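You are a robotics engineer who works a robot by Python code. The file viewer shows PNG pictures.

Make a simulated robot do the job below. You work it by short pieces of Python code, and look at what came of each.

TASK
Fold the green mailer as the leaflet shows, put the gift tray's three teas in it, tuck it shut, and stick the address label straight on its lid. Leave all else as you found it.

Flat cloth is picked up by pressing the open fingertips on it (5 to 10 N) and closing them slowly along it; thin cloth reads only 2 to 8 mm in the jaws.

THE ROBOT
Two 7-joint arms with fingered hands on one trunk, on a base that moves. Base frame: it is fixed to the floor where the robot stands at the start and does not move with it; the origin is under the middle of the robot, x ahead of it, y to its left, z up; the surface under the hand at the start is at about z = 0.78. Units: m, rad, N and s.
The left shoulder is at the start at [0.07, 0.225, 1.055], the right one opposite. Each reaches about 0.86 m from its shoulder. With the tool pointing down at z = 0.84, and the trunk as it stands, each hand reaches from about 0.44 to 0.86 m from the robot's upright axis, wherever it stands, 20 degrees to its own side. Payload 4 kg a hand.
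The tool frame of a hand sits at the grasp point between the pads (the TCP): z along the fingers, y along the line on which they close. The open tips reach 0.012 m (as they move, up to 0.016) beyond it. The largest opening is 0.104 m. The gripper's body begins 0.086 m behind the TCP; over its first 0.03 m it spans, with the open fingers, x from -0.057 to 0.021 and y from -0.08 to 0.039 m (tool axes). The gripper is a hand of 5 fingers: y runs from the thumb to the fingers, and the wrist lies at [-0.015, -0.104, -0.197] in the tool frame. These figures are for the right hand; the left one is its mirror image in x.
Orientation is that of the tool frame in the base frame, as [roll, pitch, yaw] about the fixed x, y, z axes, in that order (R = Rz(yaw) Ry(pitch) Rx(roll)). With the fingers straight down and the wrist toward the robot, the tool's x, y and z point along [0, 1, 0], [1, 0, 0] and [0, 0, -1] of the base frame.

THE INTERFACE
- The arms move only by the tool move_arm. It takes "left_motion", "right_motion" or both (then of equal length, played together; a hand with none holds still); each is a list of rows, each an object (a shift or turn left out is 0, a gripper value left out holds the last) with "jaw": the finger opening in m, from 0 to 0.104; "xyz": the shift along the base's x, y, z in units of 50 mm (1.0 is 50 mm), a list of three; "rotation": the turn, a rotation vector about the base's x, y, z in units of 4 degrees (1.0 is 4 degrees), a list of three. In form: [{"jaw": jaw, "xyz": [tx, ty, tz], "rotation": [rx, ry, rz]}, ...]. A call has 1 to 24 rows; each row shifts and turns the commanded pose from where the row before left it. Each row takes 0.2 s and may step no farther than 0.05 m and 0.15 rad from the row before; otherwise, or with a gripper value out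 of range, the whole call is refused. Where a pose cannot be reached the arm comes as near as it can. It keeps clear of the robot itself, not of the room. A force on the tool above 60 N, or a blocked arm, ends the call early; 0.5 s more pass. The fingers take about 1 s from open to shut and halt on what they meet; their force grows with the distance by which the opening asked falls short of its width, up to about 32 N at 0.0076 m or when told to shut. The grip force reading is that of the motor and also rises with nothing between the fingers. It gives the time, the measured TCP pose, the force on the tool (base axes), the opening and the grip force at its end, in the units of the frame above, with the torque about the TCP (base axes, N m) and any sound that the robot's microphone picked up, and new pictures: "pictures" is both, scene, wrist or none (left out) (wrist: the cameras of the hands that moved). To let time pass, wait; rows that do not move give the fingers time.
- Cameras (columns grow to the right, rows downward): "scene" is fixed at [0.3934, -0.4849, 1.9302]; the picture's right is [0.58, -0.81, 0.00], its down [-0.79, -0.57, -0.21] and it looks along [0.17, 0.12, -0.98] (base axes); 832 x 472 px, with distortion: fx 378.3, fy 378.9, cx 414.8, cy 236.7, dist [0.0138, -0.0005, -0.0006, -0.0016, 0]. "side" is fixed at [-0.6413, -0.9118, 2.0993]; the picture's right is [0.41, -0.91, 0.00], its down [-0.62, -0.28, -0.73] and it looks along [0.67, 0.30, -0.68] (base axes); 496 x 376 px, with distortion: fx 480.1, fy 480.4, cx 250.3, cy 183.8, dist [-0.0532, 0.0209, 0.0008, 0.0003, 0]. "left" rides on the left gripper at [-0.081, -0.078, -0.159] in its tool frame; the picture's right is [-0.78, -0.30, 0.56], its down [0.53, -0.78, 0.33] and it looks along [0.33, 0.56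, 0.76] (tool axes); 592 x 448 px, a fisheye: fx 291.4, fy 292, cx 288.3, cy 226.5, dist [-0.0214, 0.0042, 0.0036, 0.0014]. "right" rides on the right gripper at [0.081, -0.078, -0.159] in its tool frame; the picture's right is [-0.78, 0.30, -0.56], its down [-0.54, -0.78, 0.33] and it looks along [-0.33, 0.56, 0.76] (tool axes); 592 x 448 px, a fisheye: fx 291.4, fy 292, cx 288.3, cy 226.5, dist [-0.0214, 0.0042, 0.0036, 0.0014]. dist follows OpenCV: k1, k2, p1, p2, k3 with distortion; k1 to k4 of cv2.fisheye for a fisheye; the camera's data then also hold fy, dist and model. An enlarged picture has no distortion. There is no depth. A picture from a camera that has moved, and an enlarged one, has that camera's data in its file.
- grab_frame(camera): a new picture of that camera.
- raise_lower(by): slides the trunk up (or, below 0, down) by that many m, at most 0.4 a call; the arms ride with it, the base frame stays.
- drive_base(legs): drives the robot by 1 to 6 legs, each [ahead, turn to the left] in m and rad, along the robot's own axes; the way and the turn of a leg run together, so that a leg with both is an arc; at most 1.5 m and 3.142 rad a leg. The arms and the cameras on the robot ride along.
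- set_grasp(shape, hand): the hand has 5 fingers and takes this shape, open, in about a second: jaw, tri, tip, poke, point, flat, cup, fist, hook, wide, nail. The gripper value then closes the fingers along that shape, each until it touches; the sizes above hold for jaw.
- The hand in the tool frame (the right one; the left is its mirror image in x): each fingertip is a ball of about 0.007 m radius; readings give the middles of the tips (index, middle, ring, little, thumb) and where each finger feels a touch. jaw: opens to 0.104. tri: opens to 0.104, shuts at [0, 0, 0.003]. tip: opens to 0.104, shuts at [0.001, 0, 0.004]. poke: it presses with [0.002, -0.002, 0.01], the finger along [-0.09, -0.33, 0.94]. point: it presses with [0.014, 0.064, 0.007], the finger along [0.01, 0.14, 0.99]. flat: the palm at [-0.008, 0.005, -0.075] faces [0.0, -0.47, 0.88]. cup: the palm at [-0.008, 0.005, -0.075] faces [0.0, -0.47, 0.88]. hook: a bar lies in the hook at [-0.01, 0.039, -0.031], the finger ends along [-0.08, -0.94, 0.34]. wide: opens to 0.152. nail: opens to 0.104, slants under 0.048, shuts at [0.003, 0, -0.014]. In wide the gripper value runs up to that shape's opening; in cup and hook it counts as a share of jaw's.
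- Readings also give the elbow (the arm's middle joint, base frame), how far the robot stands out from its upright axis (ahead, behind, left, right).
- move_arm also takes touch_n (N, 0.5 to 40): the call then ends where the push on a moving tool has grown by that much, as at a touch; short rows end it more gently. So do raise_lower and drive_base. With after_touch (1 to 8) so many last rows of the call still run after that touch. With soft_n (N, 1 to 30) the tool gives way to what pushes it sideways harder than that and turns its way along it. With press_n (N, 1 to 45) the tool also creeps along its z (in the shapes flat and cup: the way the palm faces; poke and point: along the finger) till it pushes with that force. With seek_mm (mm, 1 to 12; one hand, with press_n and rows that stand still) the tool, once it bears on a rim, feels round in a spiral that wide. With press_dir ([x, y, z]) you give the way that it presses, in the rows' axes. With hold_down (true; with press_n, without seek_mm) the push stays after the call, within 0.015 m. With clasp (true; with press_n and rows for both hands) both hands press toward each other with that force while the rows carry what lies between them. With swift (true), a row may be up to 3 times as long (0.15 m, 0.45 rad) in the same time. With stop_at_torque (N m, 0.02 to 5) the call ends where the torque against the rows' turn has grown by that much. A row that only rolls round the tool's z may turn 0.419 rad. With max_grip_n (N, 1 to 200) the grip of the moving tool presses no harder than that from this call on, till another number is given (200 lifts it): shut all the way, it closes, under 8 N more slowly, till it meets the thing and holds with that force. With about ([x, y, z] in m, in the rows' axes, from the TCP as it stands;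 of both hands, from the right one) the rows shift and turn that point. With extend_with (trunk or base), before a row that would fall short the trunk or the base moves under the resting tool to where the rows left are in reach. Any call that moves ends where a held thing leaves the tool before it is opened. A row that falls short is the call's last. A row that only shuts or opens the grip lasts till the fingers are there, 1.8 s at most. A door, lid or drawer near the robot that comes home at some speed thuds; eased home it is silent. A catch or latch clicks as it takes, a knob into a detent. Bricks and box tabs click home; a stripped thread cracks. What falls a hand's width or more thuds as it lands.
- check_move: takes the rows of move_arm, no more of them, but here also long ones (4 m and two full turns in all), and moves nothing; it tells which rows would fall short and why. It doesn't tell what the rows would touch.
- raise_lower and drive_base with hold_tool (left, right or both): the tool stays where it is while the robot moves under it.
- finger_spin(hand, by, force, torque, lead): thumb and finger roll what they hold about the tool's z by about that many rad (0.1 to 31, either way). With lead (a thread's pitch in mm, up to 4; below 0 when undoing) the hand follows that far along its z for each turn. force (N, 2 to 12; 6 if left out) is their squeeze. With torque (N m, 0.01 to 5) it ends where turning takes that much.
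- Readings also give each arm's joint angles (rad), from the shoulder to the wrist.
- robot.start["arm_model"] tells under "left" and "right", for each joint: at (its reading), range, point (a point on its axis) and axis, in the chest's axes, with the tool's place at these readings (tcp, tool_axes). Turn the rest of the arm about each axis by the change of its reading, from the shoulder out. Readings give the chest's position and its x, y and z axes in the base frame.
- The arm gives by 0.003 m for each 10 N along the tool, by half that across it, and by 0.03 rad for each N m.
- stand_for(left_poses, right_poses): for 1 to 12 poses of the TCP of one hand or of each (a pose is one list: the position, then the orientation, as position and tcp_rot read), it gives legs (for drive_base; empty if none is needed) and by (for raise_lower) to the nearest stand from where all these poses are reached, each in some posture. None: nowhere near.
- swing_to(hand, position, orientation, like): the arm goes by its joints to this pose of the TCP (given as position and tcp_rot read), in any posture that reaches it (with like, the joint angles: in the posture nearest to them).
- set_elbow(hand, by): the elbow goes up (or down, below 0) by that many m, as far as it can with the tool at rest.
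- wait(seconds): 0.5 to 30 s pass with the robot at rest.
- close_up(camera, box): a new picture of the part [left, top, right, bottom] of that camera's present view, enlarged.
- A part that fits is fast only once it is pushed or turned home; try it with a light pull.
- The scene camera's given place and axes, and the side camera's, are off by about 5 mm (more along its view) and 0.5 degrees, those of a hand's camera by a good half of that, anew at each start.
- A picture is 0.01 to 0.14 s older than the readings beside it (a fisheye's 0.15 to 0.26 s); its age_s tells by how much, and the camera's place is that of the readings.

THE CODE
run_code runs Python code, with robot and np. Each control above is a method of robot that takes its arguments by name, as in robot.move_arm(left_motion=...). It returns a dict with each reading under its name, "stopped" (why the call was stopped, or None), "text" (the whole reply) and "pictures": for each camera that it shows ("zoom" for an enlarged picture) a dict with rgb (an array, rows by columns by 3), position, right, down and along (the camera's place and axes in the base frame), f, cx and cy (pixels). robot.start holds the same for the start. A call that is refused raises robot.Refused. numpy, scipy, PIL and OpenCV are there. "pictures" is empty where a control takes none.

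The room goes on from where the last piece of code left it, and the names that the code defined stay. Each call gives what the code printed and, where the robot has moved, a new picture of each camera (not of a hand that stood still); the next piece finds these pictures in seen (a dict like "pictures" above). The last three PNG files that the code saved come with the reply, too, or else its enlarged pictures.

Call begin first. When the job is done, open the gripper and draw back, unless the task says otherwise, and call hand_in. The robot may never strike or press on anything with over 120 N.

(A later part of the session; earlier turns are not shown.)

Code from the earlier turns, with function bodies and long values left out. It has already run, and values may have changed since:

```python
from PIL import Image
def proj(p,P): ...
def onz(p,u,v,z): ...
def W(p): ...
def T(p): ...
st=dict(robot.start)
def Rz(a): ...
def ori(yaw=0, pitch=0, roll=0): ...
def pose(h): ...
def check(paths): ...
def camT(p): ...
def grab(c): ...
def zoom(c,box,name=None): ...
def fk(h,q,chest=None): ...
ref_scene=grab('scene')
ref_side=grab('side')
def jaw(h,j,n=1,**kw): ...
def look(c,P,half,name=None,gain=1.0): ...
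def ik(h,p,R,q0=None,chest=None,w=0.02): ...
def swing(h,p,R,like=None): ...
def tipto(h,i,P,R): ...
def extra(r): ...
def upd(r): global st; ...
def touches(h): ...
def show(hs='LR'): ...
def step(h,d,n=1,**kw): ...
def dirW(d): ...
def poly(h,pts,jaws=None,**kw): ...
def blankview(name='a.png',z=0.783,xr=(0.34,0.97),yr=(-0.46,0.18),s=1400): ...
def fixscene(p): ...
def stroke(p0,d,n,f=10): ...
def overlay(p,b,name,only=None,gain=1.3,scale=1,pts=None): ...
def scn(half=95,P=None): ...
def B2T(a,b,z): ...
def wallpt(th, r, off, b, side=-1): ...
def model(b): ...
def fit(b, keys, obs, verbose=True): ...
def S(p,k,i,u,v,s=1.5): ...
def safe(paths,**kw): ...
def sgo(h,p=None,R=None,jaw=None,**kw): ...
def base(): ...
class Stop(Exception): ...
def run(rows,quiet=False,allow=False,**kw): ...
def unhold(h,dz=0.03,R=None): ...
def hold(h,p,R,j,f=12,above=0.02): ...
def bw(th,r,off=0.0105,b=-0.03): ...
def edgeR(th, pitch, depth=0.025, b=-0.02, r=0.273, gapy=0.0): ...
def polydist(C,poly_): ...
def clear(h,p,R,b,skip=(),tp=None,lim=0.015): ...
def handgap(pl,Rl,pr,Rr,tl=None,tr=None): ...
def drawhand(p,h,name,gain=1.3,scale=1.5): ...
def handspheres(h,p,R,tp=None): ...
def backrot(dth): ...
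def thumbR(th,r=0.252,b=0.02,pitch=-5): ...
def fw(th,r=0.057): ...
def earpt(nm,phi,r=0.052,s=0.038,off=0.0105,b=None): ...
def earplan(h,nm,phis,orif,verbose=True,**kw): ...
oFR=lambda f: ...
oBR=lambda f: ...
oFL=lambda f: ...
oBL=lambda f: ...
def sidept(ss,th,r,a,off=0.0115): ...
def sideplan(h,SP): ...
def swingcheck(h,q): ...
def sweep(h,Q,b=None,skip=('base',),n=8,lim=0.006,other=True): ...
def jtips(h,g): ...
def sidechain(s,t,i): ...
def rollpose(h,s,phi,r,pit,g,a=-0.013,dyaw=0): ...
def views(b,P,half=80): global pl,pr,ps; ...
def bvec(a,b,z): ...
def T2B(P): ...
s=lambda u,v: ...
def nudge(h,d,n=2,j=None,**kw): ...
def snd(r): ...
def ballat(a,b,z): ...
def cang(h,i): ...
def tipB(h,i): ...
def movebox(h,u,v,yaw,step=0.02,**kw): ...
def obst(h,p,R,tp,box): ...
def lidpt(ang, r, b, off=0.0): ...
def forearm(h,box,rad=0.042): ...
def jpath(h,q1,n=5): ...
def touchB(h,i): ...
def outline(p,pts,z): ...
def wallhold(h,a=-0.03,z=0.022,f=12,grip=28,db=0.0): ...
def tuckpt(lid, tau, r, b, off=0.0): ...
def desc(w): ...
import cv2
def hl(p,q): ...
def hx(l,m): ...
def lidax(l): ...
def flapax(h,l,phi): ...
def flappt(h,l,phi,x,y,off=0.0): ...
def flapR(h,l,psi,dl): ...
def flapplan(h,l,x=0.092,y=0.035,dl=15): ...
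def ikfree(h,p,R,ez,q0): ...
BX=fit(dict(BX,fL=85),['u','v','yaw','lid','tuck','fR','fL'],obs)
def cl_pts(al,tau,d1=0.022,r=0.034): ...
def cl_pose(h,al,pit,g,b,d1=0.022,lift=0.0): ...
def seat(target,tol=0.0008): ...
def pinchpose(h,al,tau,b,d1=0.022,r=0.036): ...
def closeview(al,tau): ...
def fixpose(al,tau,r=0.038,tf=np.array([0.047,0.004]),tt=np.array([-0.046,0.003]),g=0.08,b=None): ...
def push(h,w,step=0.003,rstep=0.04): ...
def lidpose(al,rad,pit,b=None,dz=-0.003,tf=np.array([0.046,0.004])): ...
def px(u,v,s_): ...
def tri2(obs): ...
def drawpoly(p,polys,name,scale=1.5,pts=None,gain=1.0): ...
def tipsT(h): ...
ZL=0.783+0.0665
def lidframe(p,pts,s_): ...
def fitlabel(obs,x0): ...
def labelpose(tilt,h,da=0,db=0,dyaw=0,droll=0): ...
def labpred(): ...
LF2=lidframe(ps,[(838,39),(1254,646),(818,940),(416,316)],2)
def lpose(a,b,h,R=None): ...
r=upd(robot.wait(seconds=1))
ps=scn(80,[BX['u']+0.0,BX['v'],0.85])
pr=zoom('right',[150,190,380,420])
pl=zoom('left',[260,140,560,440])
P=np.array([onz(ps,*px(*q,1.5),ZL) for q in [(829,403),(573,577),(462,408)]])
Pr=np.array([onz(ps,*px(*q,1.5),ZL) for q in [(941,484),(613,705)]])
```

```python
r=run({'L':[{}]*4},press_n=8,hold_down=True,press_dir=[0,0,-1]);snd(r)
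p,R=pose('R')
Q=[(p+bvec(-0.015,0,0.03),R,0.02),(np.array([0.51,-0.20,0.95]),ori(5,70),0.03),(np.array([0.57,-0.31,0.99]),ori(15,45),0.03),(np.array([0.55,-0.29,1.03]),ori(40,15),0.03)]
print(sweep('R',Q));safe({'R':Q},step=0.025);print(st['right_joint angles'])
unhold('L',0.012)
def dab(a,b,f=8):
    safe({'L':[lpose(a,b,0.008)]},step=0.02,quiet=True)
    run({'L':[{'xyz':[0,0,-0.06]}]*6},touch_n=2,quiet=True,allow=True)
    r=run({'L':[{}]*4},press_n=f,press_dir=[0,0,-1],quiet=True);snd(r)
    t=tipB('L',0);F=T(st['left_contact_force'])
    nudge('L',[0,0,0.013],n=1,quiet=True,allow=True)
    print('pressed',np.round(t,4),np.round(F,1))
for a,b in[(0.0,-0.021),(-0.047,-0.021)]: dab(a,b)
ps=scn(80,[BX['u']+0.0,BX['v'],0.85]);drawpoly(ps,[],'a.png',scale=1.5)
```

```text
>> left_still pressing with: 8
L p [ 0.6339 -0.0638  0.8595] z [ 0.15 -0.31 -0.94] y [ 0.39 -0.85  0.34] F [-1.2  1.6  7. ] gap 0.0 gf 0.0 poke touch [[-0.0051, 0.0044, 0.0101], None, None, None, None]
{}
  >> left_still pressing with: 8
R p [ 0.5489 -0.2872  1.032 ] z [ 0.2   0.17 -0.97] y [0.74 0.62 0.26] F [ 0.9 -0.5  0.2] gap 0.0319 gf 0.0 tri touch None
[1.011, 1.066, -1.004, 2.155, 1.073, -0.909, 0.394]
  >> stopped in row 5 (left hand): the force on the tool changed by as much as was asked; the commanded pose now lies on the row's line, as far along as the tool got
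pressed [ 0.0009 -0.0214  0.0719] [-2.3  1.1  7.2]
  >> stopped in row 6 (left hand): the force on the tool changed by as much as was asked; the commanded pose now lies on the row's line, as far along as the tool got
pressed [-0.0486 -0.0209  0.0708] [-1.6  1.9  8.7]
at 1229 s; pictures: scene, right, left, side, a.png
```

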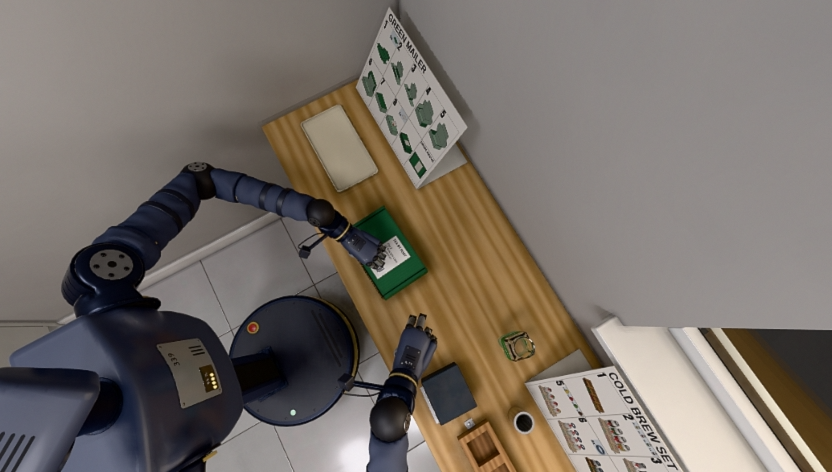

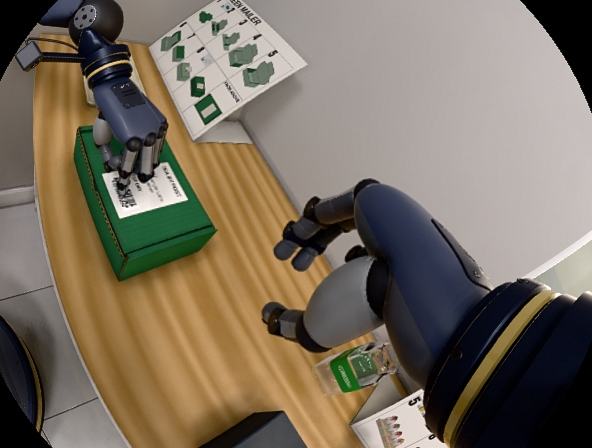

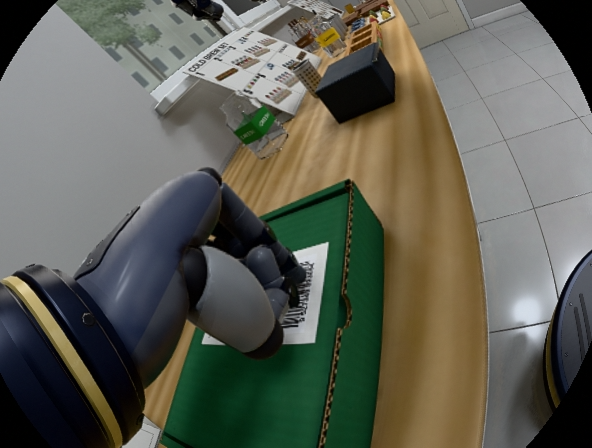

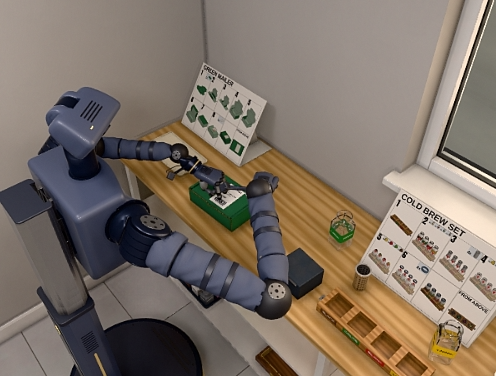

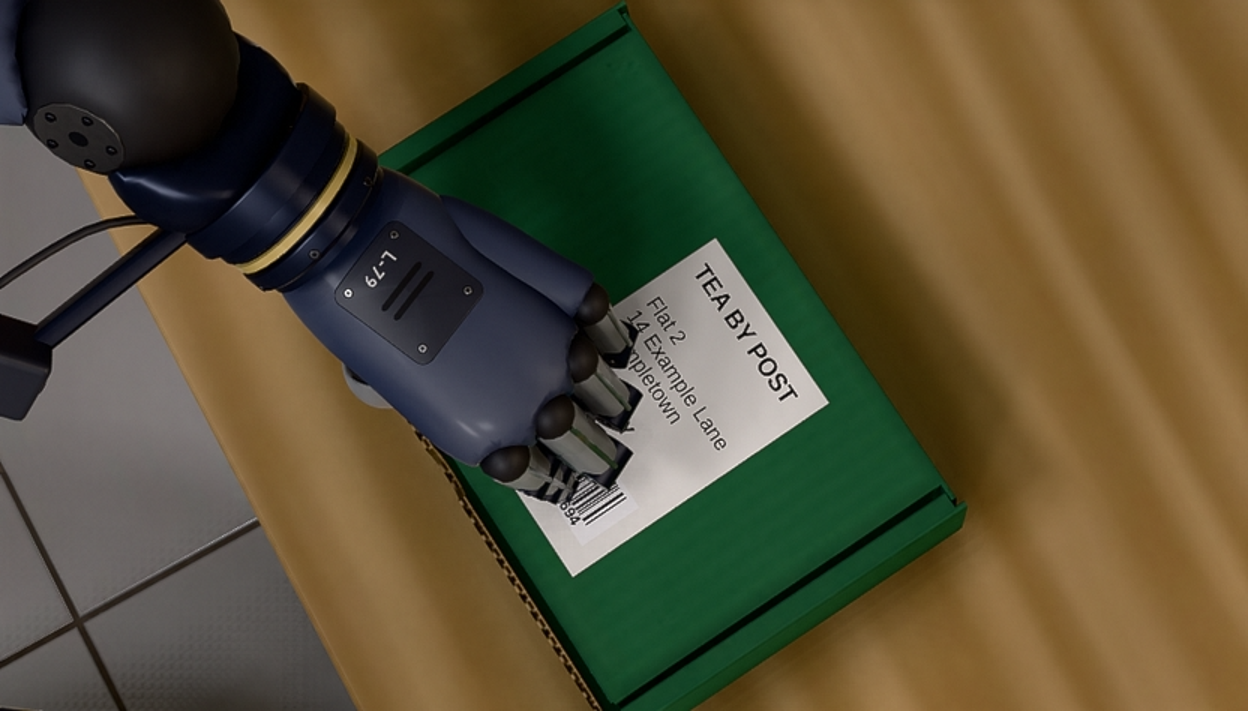

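```python
pts=[(-0.048,0.007),(-0.025,0.007),(-0.002,0.007),(0.021,0.007),(0.044,0.007),(0.021,-0.021),(0.044,-0.049),(0.021,-0.049),(-0.002,-0.049),(-0.025,-0.049),(-0.048,-0.049),(-0.025,-0.021)]
for a,b in pts: dab(a,b)
safe({'L':[lpose(-0.01,0.06,0.08)]},step=0.025)
ps=scn(80,[BX['u']+0.0,BX['v'],0.85]);drawpoly(ps,[],'a.png',scale=1.5)
```

```text
>> stopped in row 6 (left hand): the force on the tool changed by as much as was asked; the commanded pose now lies on the row's line, as far along as the tool got
pressed [-0.0474  0.0055  0.0701] [-0.7  0.6  7.4]
  >> stopped in row 6 (left hand): the force on the tool changed by as much as was asked; the commanded pose now lies on the row's line, as far along as the tool got
pressed [-0.0253  0.007   0.07  ] [-1.9  2.1  8.1]
  >> stopped in row 5 (left hand): the force on the tool changed by as much as was asked; the commanded pose now lies on the row's line, as far along as the tool got
pressed [-0.0011  0.0056  0.0709] [-2.5  2.5  9.1]
  >> stopped in row 6 (left hand): the force on the tool changed by as much as was asked; the commanded pose now lies on the row's line, as far along as the tool got
pressed [0.0213 0.0045 0.0725] [-0.5  1.5  7.8]
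  >> stopped in row 5 (left hand): the force on the tool changed by as much as was asked; the commanded pose now lies on the row's line, as far along as the tool got
pressed [0.0431 0.0054 0.0729] [-0.5  1.4  7.7]
  >> stopped in row 5 (left hand): the force on the tool changed by as much as was asked; the commanded pose now lies on the row's line, as far along as the tool got
pressed [ 0.0193 -0.023   0.0717] [-2.9  2.1  9.5]
  >> stopped in row 5 (left hand): the force on the tool changed by as much as was asked; the commanded pose now lies on the row's line, as far along as the tool got
pressed [ 0.0432 -0.0513  0.0728] [-1.5  1.2  8. ]
  >> stopped in row 5 (left hand): the force on the tool changed by as much as was asked; the commanded pose now lies on the row's line, as far along as the tool got
pressed [ 0.0184 -0.0519  0.0724] [-1.8  1.7  7.1]
  >> stopped in row 5 (left hand): the force on the tool changed by as much as was asked; the commanded pose now lies on the row's line, as far along as the tool got
pressed [-0.0011 -0.0491  0.071 ] [-0.3  0.9  7. ]
  >> stopped in row 5 (left hand): the force on the tool changed by as much as was asked; the commanded pose now lies on the row's line, as far along as the tool got
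pressed [-0.0234 -0.0494  0.0715] [-0.9  0.5  8.6]
  >> stopped in row 6 (left hand): the force on the tool changed by as much as was asked; the commanded pose now lies on the row's line, as far along as the tool got
pressed [-0.0468 -0.0515  0.071 ] [-0.5  1.4  7.4]
  >> stopped in row 5 (left hand): the force on the tool changed by as much as was asked; the commanded pose now lies on the row's line, as far along as the tool got
pressed [-0.0245 -0.0214  0.0724] [-1.2 -0.1  7.5]
L p [0.57   0.0073 0.9407] z [ 0.14 -0.31 -0.94] y [ 0.39 -0.86  0.34] F [ 0.2 -0.8 -0.5] gap 0.0 gf 0.1 poke touch None
at 1281 s; pictures: scene, left, side, a.png
```

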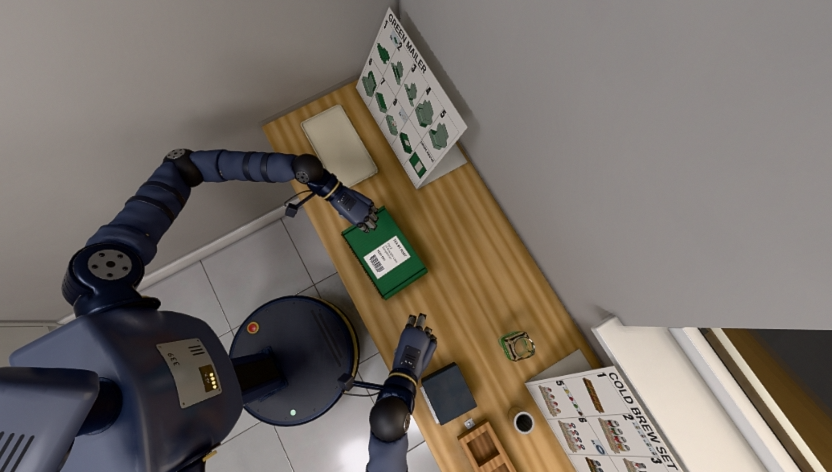

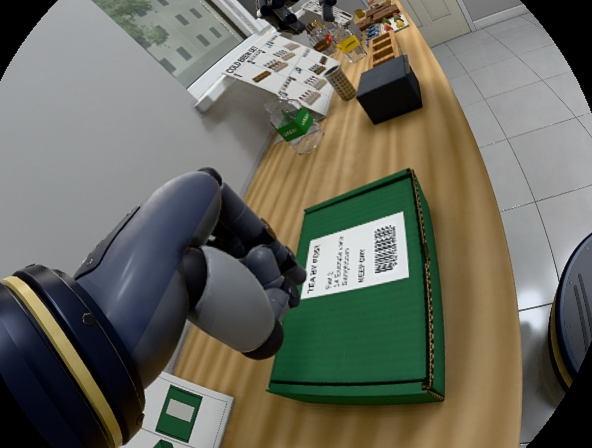

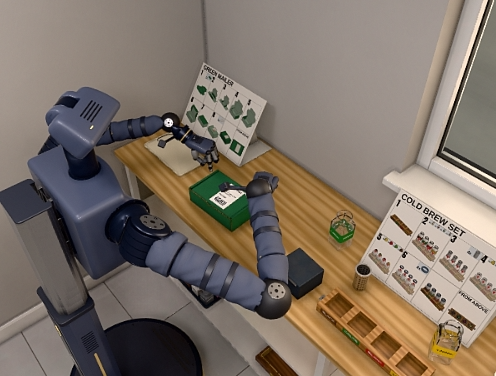

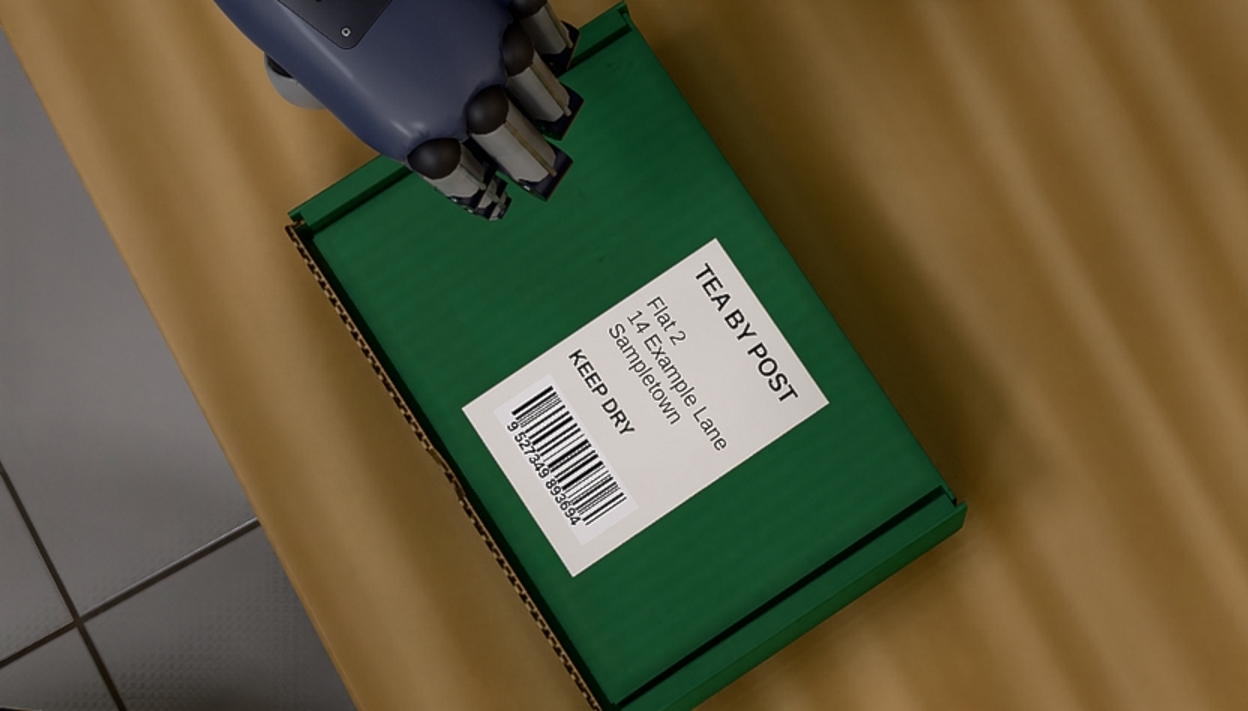

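```python
ps0=ps
safe({'L':[lpose(-0.002,-0.021,0.03),lpose(-0.002,-0.021,0.008)]},step=0.02,quiet=True)
run({'L':[{'xyz':[0,0,-0.06]}]*6},touch_n=1.5,quiet=True,allow=True);print(tipB('L',0))
d=[float(x) for x in W(bvec(0,0.002,0))/0.05]
r=run({'L':[{}]*2+[{'xyz':d}]*4+[{}]*2},press_n=2.5,press_dir=[0,0,-1]);print(tipB('L',0))
nudge('L',[0,0,0.015],n=1,quiet=True,allow=True)
safe({'L':[lpose(-0.01,0.09,0.09)]},step=0.025)
ps=scn(80,[BX['u']+0.0,BX['v'],0.85]);drawpoly(ps,[],'a.png',scale=1.5)
def labcorners(p):
    g=p['rgb'].astype(int);m=((g.min(2)>150)&(g.max(2)-g.min(2)<45)).astype(np.uint8)
    m=cv2.morphologyEx(m,cv2.MORPH_CLOSE,np.ones((9,9),np.uint8))
    n,lab,stt,cen=cv2.connectedComponentsWithStats(m);c=proj(p,B2T(0,-0.02,ZL))[0].astype(int);k=lab[c[1],c[0]]
    cn=max(cv2.findContours((lab==k).astype(np.uint8),cv2.RETR_EXTERNAL,cv2.CHAIN_APPROX_NONE)[0],key=len)[:,0]
    P=np.array([onz(p,u,v,ZL)[:2] for u,v in cn],np.float32)*1000
    return cv2.minAreaRect(P)
print(labcorners(ps0),labcorners(ps))
```

```text
>> stopped in row 5 (left hand): the force on the tool changed by as much as was asked; the commanded pose now lies on the row's line, as far along as the tool got
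[-0.00085558 -0.02055711  0.07250721]
L p [ 0.5877 -0.0632  0.8582] z [ 0.14 -0.31 -0.94] y [ 0.39 -0.86  0.34] F [-0.2 -0.4  2.8] gap 0.0 gf 0.2 poke touch [[-0.0051, 0.0007, 0.01], None, None, None, None]
[-0.00120189 -0.01360944  0.07159684]
L p [0.5705 0.0391 0.9509] z [ 0.14 -0.31 -0.94] y [ 0.39 -0.86  0.34] F [-0.   0.5 -0.7] gap 0.0 gf 0.0 poke touch None
((584.3176879882812, -71.84379577636719), (113.49925231933594, 75.52486419677734), 5.064402103424072) ((584.3176879882812, -71.84380340576172), (113.49921417236328, 75.52486419677734), 5.064389705657959)
at 1288 s; pictures: scene, left, side, a.png
```

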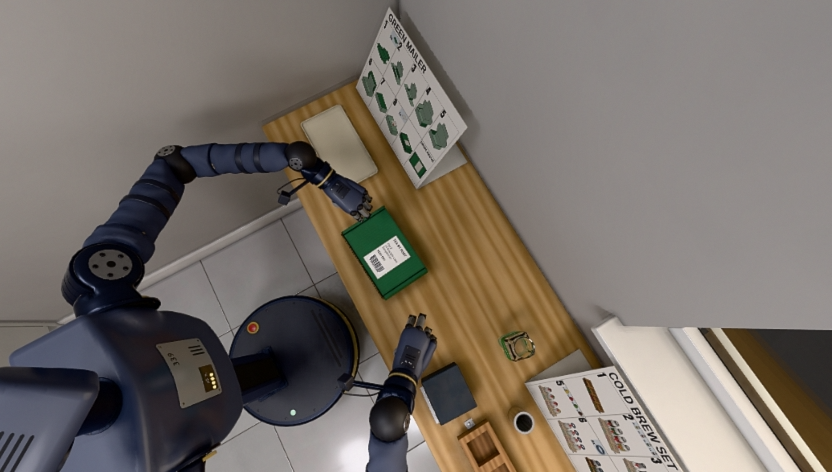

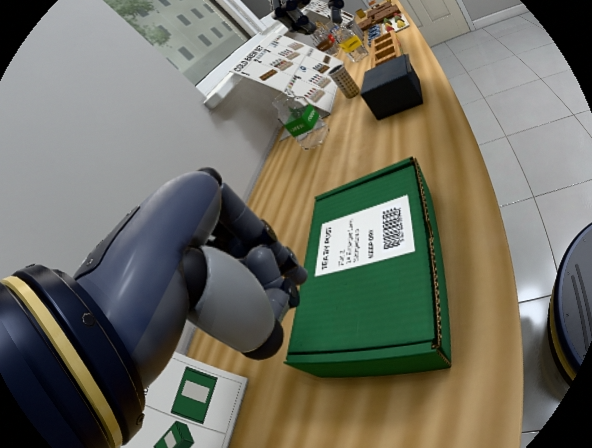

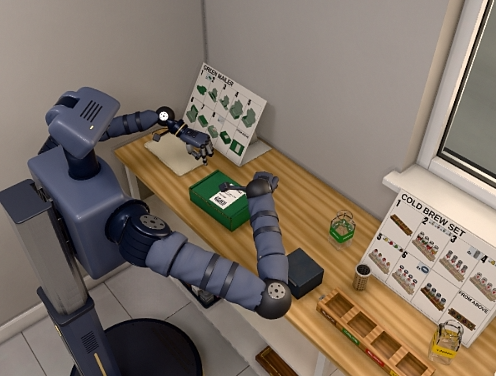

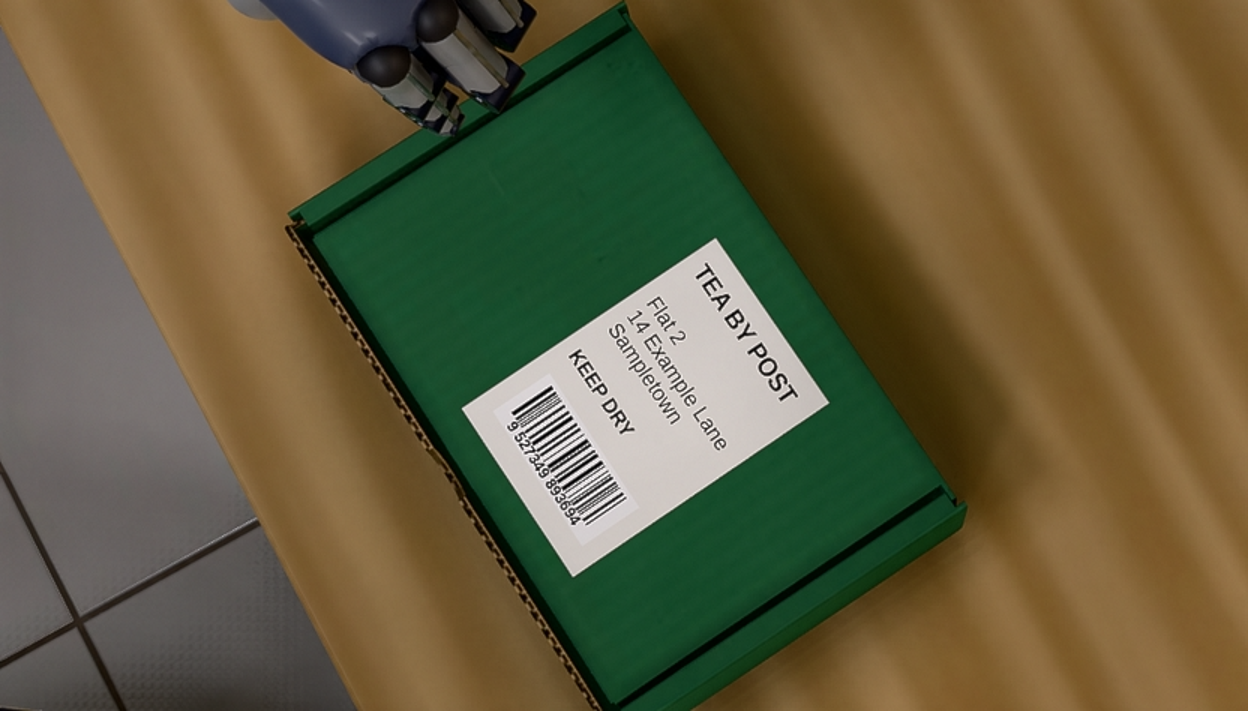

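```python
safe({'L':[(np.array([0.53,0.17,1.03]),ori(-25,5))]},step=0.03)
for h in ('left','right'): r=upd(robot.set_grasp(shape='jaw',hand=h))
safe({'L':[(None,None,0.09)],'R':[(None,None,0.09)]},quiet=True)
r=upd(robot.wait(seconds=10));snd(r);show('LR')
now=grab('scene');side=grab('side')
A_=Image.fromarray(ref_scene['rgb']).crop((240,0,660,472)).resize((840,944),Image.BICUBIC);B_=Image.fromarray(now['rgb']).crop((240,0,660,472)).resize((840,944),Image.BICUBIC)
I=Image.new('RGB',(1680,944));I.paste(A_,(0,0));I.paste(B_,(840,0));I.save('a.png')
A_=Image.fromarray(ref_side['rgb']).crop((96,40,496,376)).resize((800,672),Image.BICUBIC);B_=Image.fromarray(side['rgb']).crop((96,40,496,376)).resize((800,672),Image.BICUBIC)
I=Image.new('RGB',(1600,672));I.paste(A_,(0,0));I.paste(B_,(800,0));I.save('b.png')
pr=look('right',B2T(0,0,0.83),95,'c.png')
```

```text
L p [0.5308 0.1697 1.0313] z [ 0.08 -0.04 -1.  ] y [ 0.91 -0.41  0.09] F [ 0.5  0.1 -0.5] gap 0.0 gf 0.1 poke touch None
L p [0.5304 0.1688 1.0297] z [ 0.08 -0.04 -1.  ] y [ 0.9  -0.42  0.09] F [-1.1  0.5 -0.3] gap 0.0909 gf 0.0 jaw touch None
R p [ 0.549  -0.2881  1.0319] z [ 0.2   0.17 -0.97] y [0.74 0.62 0.26] F [-0.2  0.   0. ] gap 0.0916 gf 0.1 jaw touch None
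at 1304 s; pictures: scene, right, left, side, a.png, b.png, c.png
```

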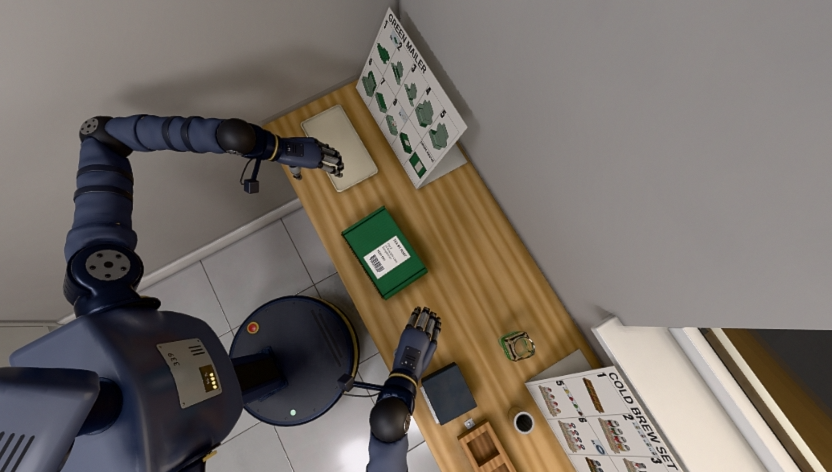

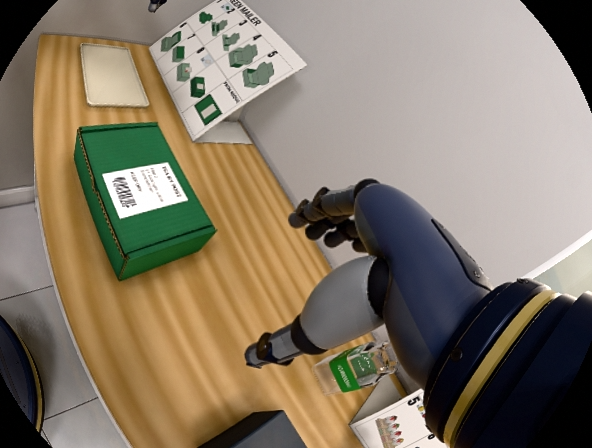

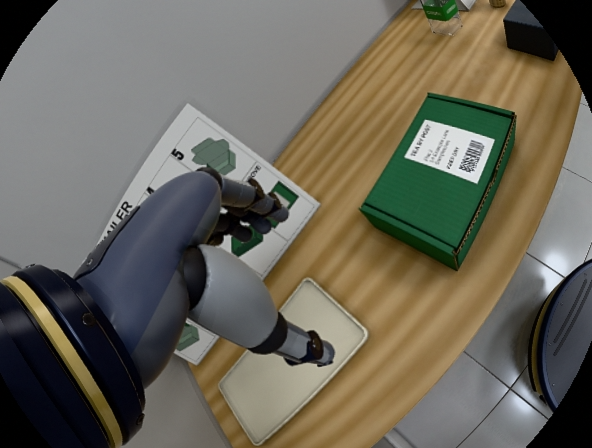

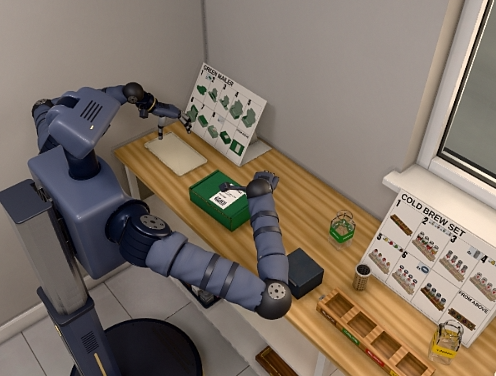

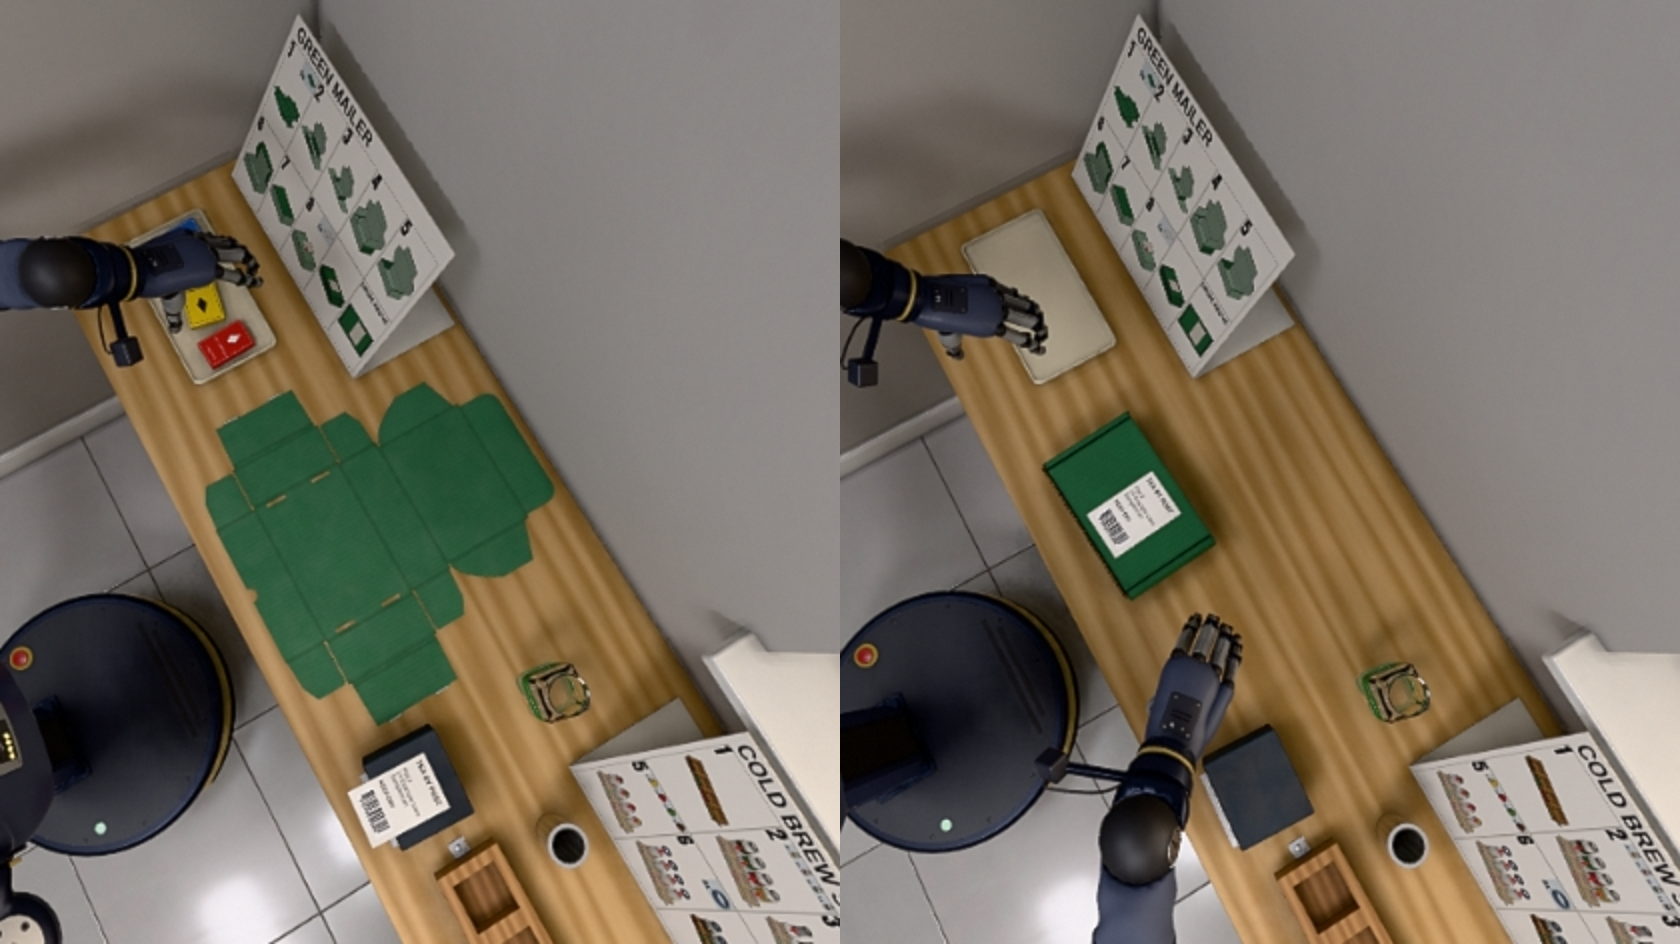

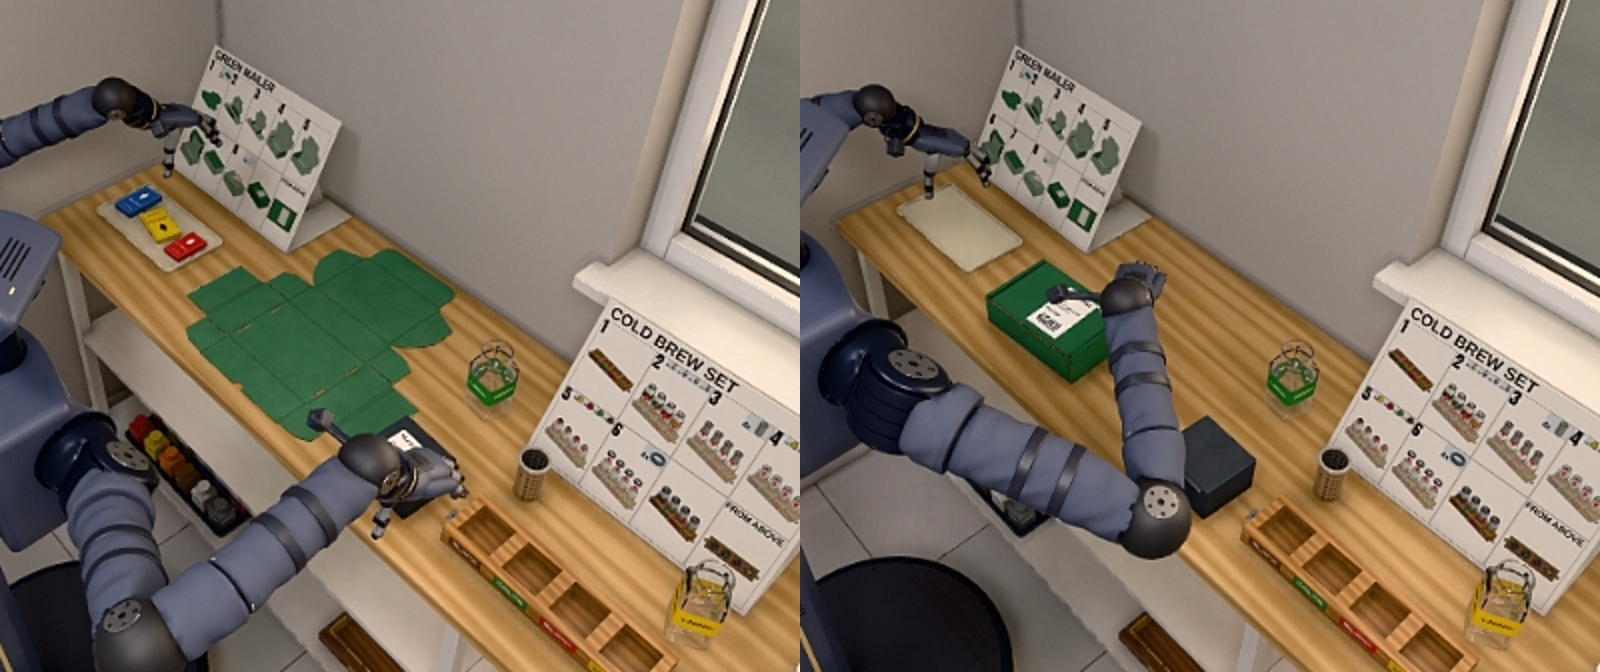

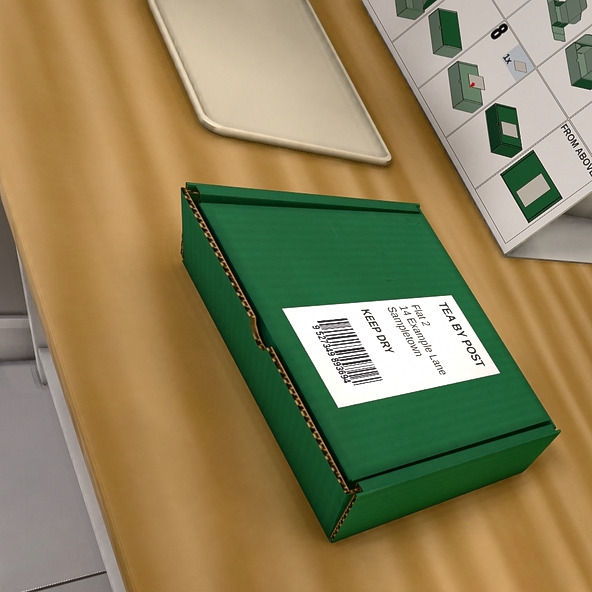

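Request:
hand_in()

```text
Handed in.
```

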